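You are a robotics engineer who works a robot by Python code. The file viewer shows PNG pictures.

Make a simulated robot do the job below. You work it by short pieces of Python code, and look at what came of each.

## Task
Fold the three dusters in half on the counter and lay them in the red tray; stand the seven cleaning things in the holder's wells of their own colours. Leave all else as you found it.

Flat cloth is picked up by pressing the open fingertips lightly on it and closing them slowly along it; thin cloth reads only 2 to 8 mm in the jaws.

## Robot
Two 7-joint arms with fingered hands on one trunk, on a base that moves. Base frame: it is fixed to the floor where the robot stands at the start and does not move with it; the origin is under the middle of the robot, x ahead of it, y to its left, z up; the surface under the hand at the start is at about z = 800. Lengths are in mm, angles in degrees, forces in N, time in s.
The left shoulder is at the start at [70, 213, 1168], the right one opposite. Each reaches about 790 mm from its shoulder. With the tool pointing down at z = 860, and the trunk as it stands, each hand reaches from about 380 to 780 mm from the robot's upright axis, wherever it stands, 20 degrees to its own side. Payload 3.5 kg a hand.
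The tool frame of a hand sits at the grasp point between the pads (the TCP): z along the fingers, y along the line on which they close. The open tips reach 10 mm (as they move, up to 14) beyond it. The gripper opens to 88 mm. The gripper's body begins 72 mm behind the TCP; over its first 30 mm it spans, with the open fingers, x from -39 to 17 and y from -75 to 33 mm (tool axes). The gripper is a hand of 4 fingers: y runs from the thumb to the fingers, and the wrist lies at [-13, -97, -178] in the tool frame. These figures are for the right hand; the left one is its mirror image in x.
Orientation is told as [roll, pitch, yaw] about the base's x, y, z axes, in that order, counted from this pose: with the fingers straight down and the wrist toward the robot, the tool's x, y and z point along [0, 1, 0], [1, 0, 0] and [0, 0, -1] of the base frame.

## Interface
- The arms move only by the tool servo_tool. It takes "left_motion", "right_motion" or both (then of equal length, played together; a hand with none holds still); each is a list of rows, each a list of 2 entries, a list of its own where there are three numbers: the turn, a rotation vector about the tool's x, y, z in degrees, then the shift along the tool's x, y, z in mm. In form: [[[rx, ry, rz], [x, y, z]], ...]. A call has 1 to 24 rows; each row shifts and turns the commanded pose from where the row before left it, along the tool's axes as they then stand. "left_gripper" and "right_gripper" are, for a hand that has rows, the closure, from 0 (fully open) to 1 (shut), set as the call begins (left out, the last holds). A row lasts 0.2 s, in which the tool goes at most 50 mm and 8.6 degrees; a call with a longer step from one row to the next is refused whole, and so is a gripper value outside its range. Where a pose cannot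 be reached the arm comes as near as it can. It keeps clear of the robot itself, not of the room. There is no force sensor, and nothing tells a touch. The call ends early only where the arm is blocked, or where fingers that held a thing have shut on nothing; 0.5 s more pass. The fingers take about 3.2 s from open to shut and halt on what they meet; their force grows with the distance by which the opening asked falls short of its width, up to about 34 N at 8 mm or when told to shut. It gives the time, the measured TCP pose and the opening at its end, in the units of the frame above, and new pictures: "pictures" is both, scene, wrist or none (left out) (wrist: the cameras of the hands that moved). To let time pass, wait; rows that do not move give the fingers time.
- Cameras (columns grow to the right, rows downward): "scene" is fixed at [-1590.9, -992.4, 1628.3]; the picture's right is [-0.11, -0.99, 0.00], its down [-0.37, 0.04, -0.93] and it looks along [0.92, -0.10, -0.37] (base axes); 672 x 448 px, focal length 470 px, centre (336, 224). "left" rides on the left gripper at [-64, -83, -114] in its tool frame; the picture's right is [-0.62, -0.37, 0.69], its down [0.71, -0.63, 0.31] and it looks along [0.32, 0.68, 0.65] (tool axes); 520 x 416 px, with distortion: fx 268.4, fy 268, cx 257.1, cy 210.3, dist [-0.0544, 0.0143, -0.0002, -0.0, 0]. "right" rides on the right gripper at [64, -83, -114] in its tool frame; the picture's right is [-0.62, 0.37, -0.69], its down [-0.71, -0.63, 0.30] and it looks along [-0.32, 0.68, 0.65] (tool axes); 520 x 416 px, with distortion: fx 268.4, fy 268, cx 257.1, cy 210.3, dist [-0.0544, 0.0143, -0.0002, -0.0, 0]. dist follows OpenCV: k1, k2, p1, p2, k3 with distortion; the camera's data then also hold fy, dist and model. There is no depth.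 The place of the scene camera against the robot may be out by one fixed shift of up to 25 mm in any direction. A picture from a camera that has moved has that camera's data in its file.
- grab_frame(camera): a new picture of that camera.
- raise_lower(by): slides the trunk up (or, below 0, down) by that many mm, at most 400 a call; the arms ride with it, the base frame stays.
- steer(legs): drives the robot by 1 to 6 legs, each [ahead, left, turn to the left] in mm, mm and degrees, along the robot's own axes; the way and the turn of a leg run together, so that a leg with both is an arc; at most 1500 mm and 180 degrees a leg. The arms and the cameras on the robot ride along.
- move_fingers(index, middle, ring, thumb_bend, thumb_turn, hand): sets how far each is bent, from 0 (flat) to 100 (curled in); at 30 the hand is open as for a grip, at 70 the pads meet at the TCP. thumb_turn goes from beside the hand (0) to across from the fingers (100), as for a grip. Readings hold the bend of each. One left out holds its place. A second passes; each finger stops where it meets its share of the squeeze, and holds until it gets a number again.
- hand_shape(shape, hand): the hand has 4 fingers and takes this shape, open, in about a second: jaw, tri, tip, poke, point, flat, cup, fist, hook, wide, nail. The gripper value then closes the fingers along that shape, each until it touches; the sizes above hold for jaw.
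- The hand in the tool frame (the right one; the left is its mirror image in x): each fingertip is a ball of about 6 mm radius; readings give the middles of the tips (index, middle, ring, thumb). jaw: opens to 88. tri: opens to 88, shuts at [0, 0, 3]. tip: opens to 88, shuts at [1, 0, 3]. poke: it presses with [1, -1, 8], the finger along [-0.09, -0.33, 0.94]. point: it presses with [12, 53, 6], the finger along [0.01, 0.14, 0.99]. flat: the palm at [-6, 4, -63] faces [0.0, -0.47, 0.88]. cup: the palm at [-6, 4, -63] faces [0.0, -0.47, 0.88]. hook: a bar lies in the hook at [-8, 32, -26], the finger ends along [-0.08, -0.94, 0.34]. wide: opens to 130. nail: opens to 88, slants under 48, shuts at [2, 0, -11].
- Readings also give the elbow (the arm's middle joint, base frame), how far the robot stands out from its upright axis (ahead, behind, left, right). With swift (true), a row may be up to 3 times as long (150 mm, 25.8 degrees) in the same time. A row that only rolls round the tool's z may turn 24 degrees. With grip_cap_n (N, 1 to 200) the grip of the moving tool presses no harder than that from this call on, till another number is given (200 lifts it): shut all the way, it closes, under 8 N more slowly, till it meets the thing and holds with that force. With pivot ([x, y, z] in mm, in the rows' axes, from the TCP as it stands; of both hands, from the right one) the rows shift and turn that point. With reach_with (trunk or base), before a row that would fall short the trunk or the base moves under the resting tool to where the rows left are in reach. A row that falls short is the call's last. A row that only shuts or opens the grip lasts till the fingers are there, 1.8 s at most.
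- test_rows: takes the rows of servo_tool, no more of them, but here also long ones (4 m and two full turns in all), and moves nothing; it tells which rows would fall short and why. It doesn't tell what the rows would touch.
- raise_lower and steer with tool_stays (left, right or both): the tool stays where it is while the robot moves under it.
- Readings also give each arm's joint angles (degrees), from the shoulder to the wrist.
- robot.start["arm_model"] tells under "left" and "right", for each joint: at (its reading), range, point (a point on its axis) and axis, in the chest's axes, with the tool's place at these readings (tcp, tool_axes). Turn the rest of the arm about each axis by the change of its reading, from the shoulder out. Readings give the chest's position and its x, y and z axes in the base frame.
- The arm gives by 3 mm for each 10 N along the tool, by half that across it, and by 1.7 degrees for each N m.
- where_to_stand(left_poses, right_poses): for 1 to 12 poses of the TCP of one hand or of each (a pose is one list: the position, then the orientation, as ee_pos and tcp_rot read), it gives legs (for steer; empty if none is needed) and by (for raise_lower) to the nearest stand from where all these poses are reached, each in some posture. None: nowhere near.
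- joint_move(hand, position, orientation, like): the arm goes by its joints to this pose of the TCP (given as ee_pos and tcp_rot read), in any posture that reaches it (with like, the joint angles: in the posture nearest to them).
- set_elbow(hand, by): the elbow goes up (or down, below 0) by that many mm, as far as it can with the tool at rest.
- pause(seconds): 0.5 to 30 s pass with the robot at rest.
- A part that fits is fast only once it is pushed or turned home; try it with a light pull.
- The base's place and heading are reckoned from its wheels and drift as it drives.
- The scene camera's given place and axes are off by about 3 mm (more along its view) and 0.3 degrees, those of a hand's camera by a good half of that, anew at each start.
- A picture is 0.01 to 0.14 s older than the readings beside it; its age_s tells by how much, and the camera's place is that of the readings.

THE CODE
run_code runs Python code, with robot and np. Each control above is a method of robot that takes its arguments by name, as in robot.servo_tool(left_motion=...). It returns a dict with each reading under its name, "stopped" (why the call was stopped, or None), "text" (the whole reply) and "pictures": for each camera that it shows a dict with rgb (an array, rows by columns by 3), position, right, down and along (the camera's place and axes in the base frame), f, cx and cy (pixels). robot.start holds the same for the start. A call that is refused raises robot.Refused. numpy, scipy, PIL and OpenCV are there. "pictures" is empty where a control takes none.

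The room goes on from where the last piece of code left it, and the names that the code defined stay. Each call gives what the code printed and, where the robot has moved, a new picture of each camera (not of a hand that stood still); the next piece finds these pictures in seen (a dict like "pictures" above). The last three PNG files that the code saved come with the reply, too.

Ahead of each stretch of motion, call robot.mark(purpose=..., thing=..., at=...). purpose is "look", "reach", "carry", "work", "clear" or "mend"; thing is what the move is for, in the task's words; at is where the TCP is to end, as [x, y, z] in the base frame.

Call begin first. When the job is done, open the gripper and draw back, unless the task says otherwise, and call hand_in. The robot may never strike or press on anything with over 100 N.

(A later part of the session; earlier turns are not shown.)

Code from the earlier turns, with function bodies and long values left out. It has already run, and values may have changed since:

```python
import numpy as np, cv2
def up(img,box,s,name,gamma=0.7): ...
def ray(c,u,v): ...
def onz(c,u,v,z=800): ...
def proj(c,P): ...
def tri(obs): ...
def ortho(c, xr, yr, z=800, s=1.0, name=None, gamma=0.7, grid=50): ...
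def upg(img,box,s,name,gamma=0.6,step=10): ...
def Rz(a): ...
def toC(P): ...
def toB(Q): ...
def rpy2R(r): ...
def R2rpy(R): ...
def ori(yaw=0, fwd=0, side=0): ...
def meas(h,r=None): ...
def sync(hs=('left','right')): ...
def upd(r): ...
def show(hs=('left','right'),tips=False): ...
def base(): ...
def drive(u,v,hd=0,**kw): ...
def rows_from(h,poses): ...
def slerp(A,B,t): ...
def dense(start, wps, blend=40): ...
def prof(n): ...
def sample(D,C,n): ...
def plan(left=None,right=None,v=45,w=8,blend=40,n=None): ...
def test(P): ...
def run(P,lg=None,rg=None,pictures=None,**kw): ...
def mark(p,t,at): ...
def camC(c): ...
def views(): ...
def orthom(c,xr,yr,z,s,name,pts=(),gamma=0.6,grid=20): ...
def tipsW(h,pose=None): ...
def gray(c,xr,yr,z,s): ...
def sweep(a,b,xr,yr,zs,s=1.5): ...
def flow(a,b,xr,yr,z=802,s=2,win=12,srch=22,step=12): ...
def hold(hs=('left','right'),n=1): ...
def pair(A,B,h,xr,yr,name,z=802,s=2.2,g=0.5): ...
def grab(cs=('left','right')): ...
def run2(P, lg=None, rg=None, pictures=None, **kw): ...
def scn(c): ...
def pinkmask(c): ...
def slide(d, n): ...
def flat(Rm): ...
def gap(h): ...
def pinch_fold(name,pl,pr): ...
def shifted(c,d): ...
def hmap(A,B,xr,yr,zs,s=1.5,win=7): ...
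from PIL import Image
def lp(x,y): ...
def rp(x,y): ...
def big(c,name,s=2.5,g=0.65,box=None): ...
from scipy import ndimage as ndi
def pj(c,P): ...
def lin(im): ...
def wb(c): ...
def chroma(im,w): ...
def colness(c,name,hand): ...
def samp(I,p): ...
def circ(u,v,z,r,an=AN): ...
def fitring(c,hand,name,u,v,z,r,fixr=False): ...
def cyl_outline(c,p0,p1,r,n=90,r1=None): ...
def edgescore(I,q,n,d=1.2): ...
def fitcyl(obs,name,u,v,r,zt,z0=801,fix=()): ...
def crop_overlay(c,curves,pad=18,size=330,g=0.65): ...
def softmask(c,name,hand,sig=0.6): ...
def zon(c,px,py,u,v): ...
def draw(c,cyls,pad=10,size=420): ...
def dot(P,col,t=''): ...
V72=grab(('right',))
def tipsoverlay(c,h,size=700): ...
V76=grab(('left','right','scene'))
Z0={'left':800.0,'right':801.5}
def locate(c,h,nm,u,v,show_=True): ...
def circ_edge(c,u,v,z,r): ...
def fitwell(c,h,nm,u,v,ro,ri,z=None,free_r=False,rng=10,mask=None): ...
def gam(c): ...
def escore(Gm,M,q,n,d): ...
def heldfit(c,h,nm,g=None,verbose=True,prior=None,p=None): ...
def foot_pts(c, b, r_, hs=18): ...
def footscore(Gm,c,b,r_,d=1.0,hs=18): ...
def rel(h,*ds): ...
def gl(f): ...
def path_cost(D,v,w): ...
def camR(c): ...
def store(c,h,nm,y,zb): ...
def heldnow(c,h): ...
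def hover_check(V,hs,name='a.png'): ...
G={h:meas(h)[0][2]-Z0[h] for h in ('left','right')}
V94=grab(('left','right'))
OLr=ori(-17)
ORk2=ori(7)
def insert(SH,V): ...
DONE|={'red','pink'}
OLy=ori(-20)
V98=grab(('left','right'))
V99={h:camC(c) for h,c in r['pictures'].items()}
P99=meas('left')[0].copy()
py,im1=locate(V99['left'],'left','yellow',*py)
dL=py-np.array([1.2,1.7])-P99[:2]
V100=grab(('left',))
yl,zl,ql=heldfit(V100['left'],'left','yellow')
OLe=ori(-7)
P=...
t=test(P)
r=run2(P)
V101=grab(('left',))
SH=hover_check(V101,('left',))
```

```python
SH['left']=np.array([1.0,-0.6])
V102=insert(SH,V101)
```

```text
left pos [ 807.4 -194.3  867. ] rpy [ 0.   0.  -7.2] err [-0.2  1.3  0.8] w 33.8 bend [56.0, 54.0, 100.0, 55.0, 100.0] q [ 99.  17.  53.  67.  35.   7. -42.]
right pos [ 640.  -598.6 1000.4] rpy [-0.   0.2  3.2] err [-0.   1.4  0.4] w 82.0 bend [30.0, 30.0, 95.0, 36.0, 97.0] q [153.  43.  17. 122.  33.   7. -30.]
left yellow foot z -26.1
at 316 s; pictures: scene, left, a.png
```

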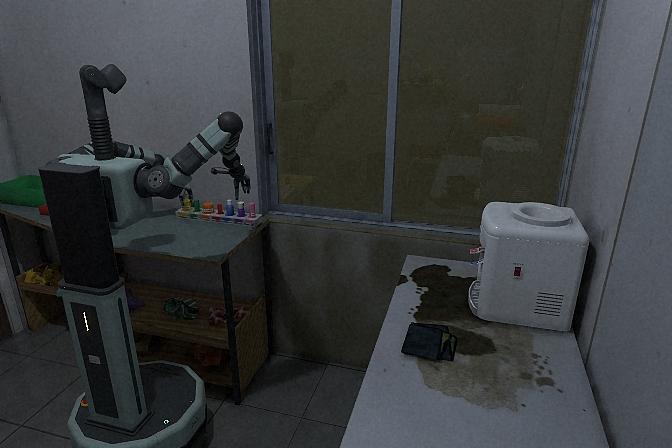

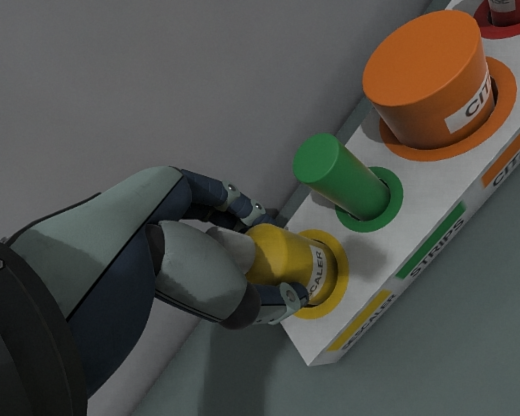

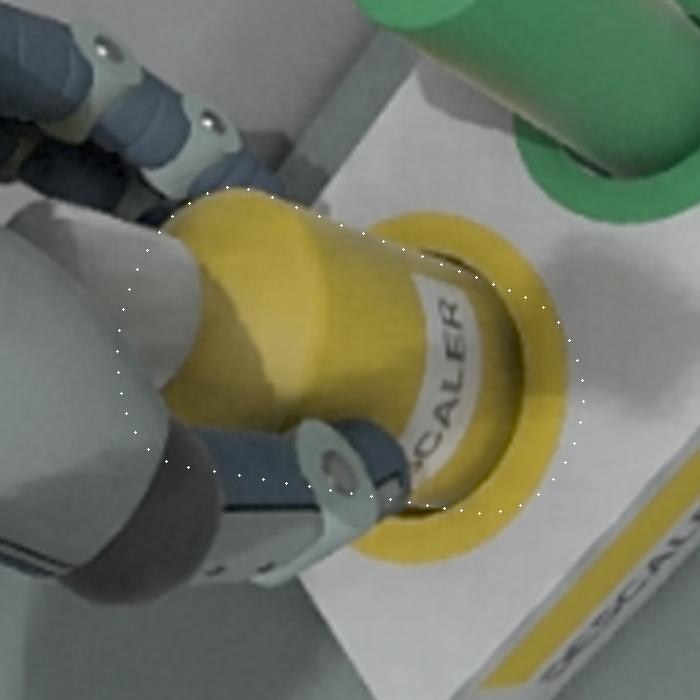

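```python
mark('clear','yellow cleaning bottle',(650,-170,1000))
r=run2(slide({'left':(0,0,0.6)},2),lg=0.32); show()
P=plan(left=rel('left',(0,0,70)),v=30)
r=run2(P)
P=plan(left=[((785,-190,965),OLe),((650,-170,1000),ori(-6))],v=42,blend=20)
r=run2(P,lg=0.0); show()
V103=grab(('left','right','scene'))
Image.fromarray(np.hstack([V103['left']['rgb'],V103['right']['rgb']])).resize((1820,728),Image.LANCZOS).point(lambda x:255*(x/255)**0.65).save('a.png')
upg(V103['scene']['rgb'],(0,150,280,270),5,'b.png',0.7,20)
```

```text
left pos [ 807.5 -194.8  866.9] rpy [-0.1  0.  -7.2] err [-0.1  0.8  0.1] w 59.6 bend [43.0, 43.0, 96.0, 43.0, 99.0] q [ 99.  17.  53.  67.  35.   7. -42.]
right pos [ 640.  -598.6 1000.4] rpy [0.  0.1 3.2] err [-0.   1.4  0.4] w 82.0 bend [30.0, 30.0, 95.0, 36.0, 97.0] q [153.  43.  17. 122.  33.   7. -31.]
left pos [ 649.5 -168.4  999.5] rpy [-0.  -0.2 -6.3] err [-0.5  1.6 -0.5] w 81.2 bend [31.0, 30.0, 95.0, 34.0, 97.0] q [125.  39.  60. 119.  58.  15. -20.]
right pos [ 640.2 -598.4 1000.3] rpy [-0.   0.2  3.2] err [0.2 1.6 0.3] w 82.0 bend [30.0, 30.0, 95.0, 36.0, 97.0] q [152.  43.  17. 122.  32.   8. -31.]
at 324 s; pictures: scene, left, a.png, b.png
```

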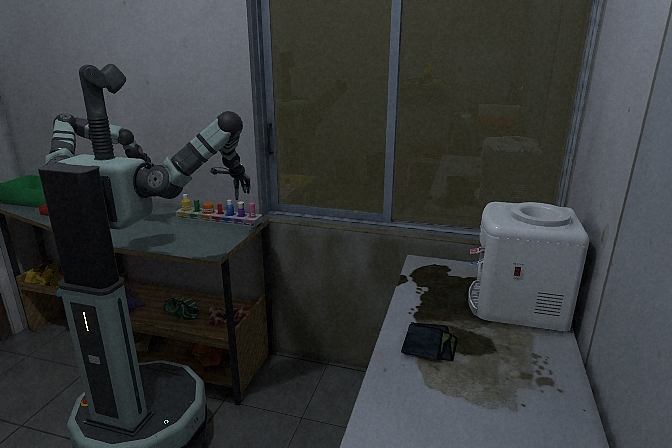

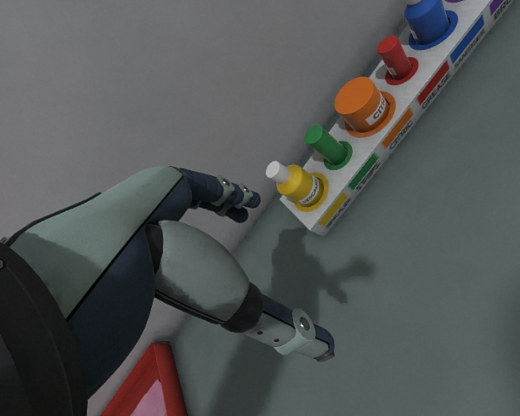

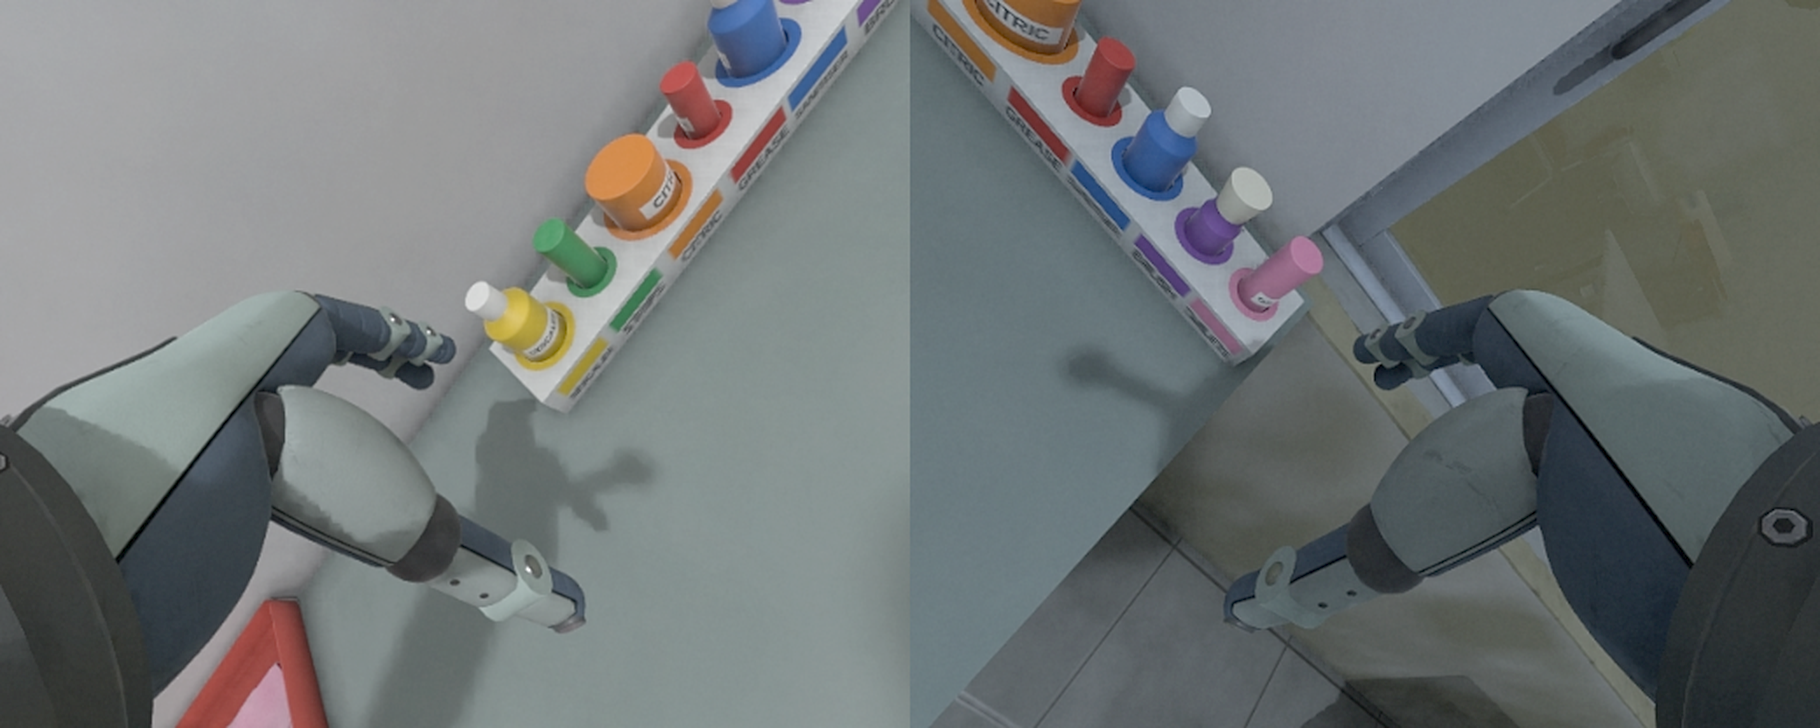

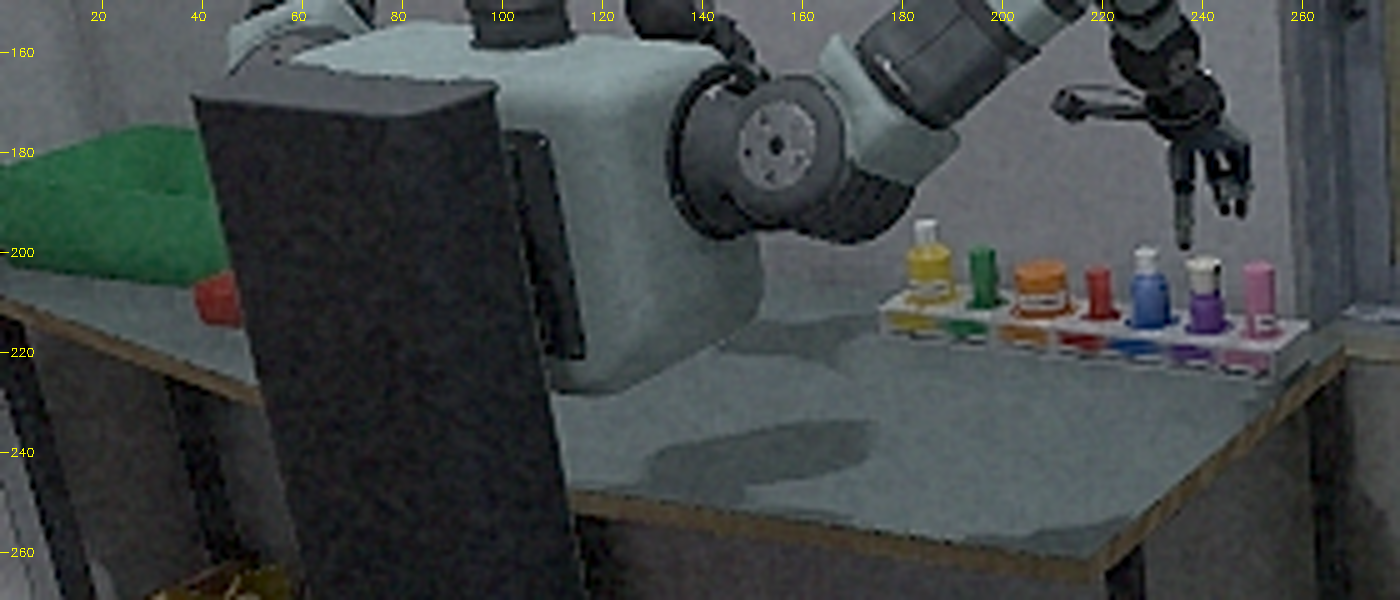

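```python
s0=robot.start['pictures']['scene']['rgb']
A=upg(s0,(0,150,280,270),5,'x.png',0.7,20); B=upg(V76['scene']['rgb'],(0,150,280,270),5,'x.png',0.7,20)
Image.fromarray(np.vstack([A,B])).save('a.png')
Image.fromarray(np.hstack([V72['right']['rgb'],V76['left']['rgb']])).resize((1560,624),Image.LANCZOS).point(lambda x:255*(x/255)**0.65).save('b.png')
d=np.abs(ndi.gaussian_filter(s0.astype(float),(1,1,0))-ndi.gaussian_filter(V103['scene']['rgb'].astype(float),(1,1,0))).max(-1)
Image.fromarray(np.clip(d*6,0,255).astype(np.uint8)).resize((1344,896)).save('c.png')
```

```text
at 324 s; pictures: a.png, b.png, c.png
```

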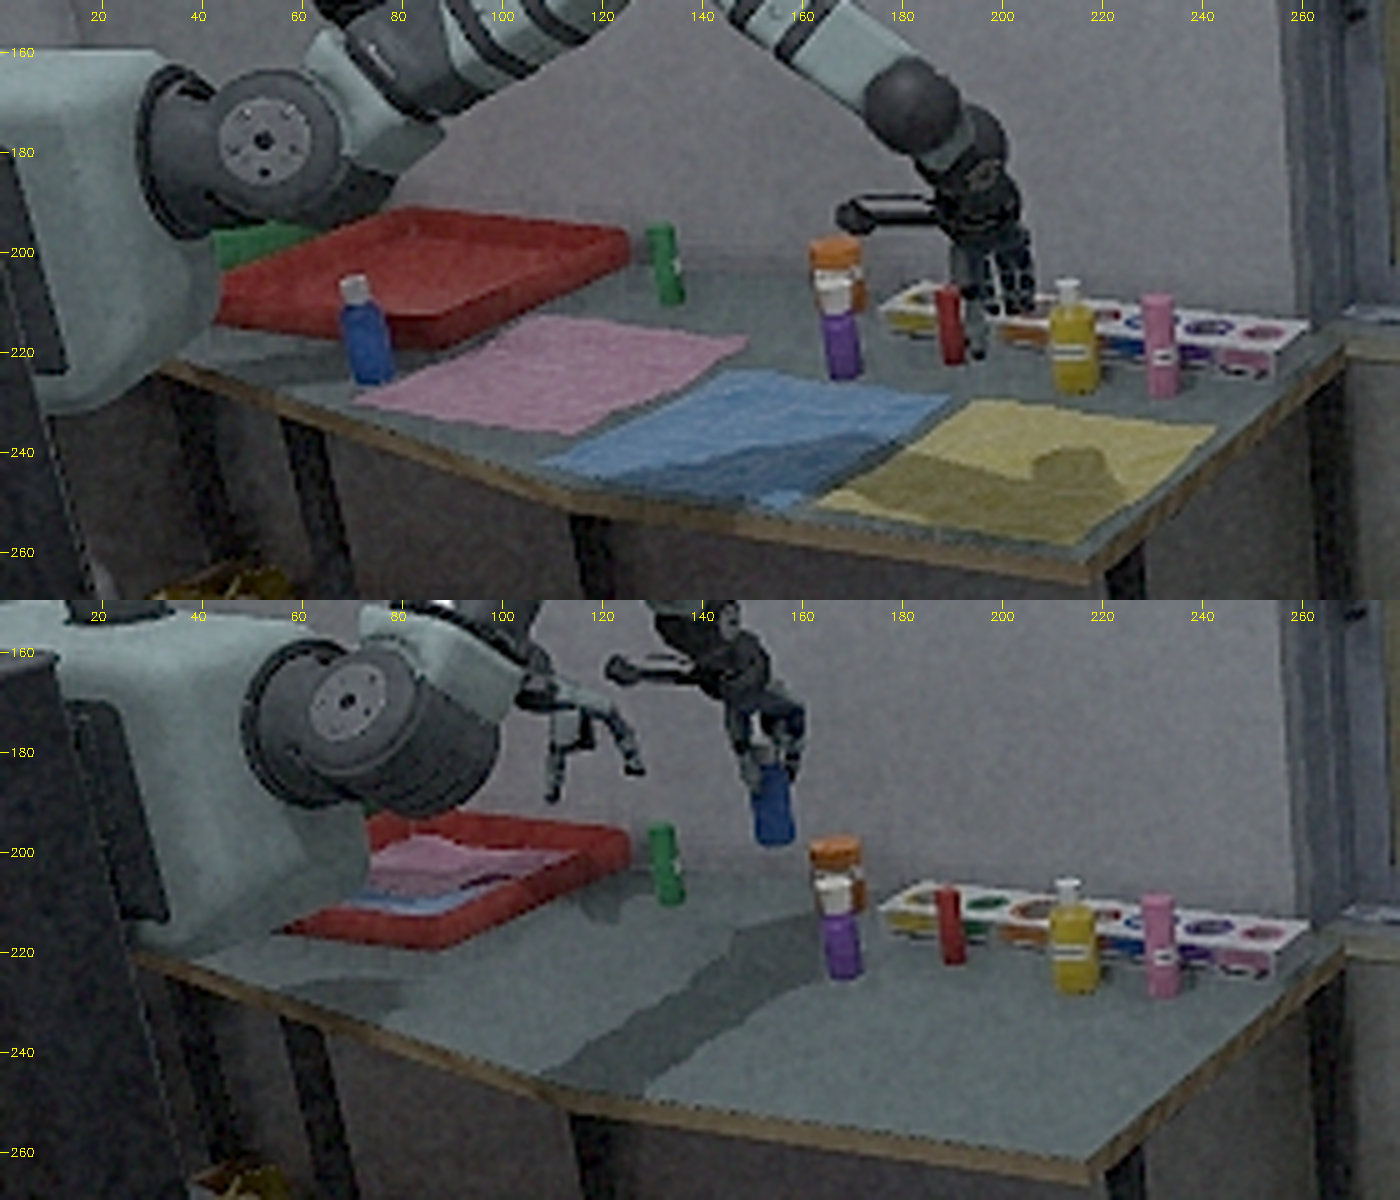

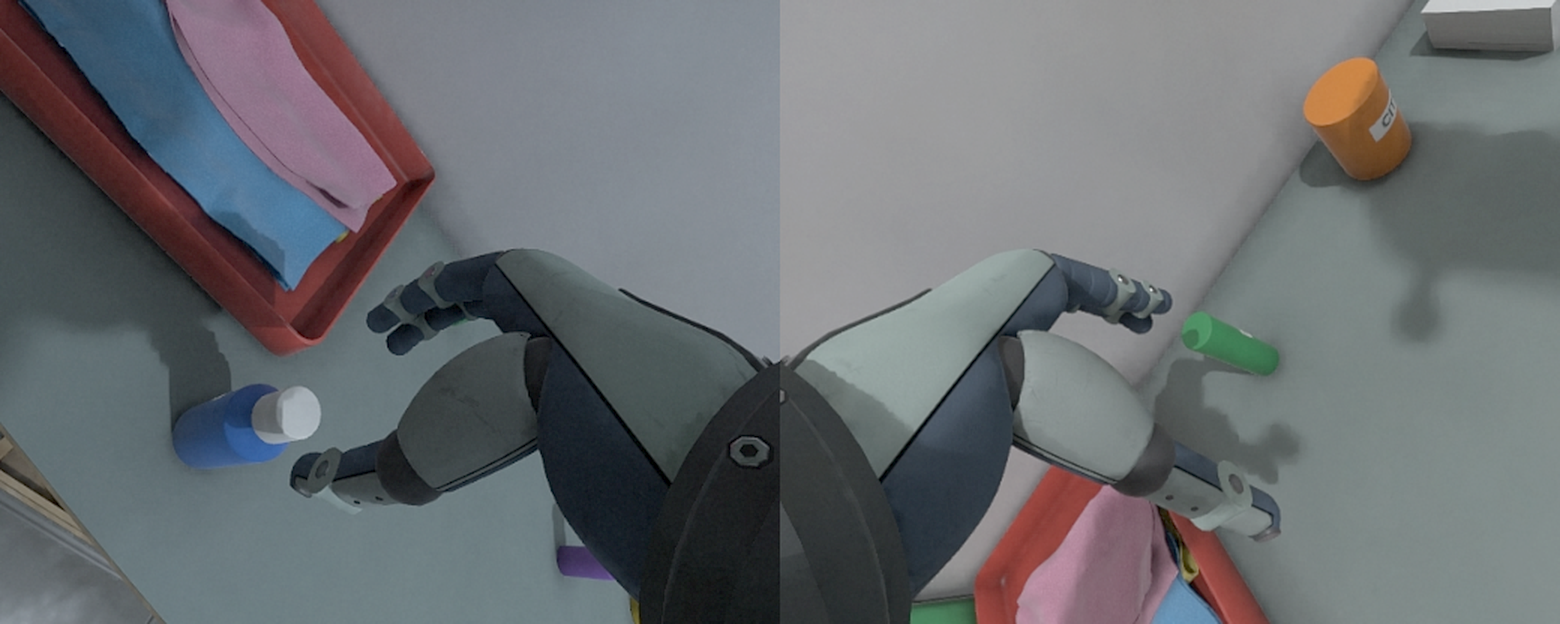

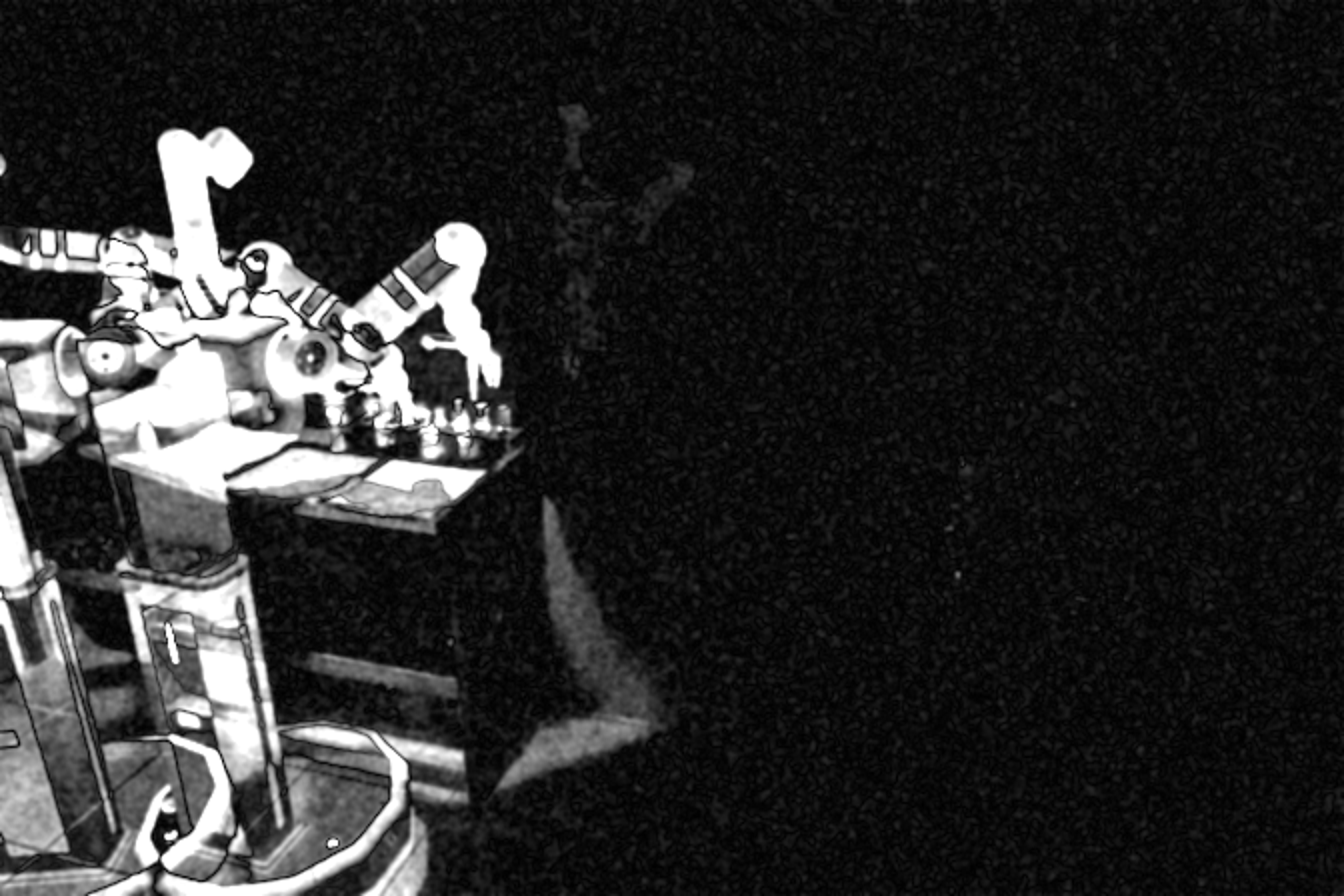

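Request:
hand_in()

```text
Handed in.
```

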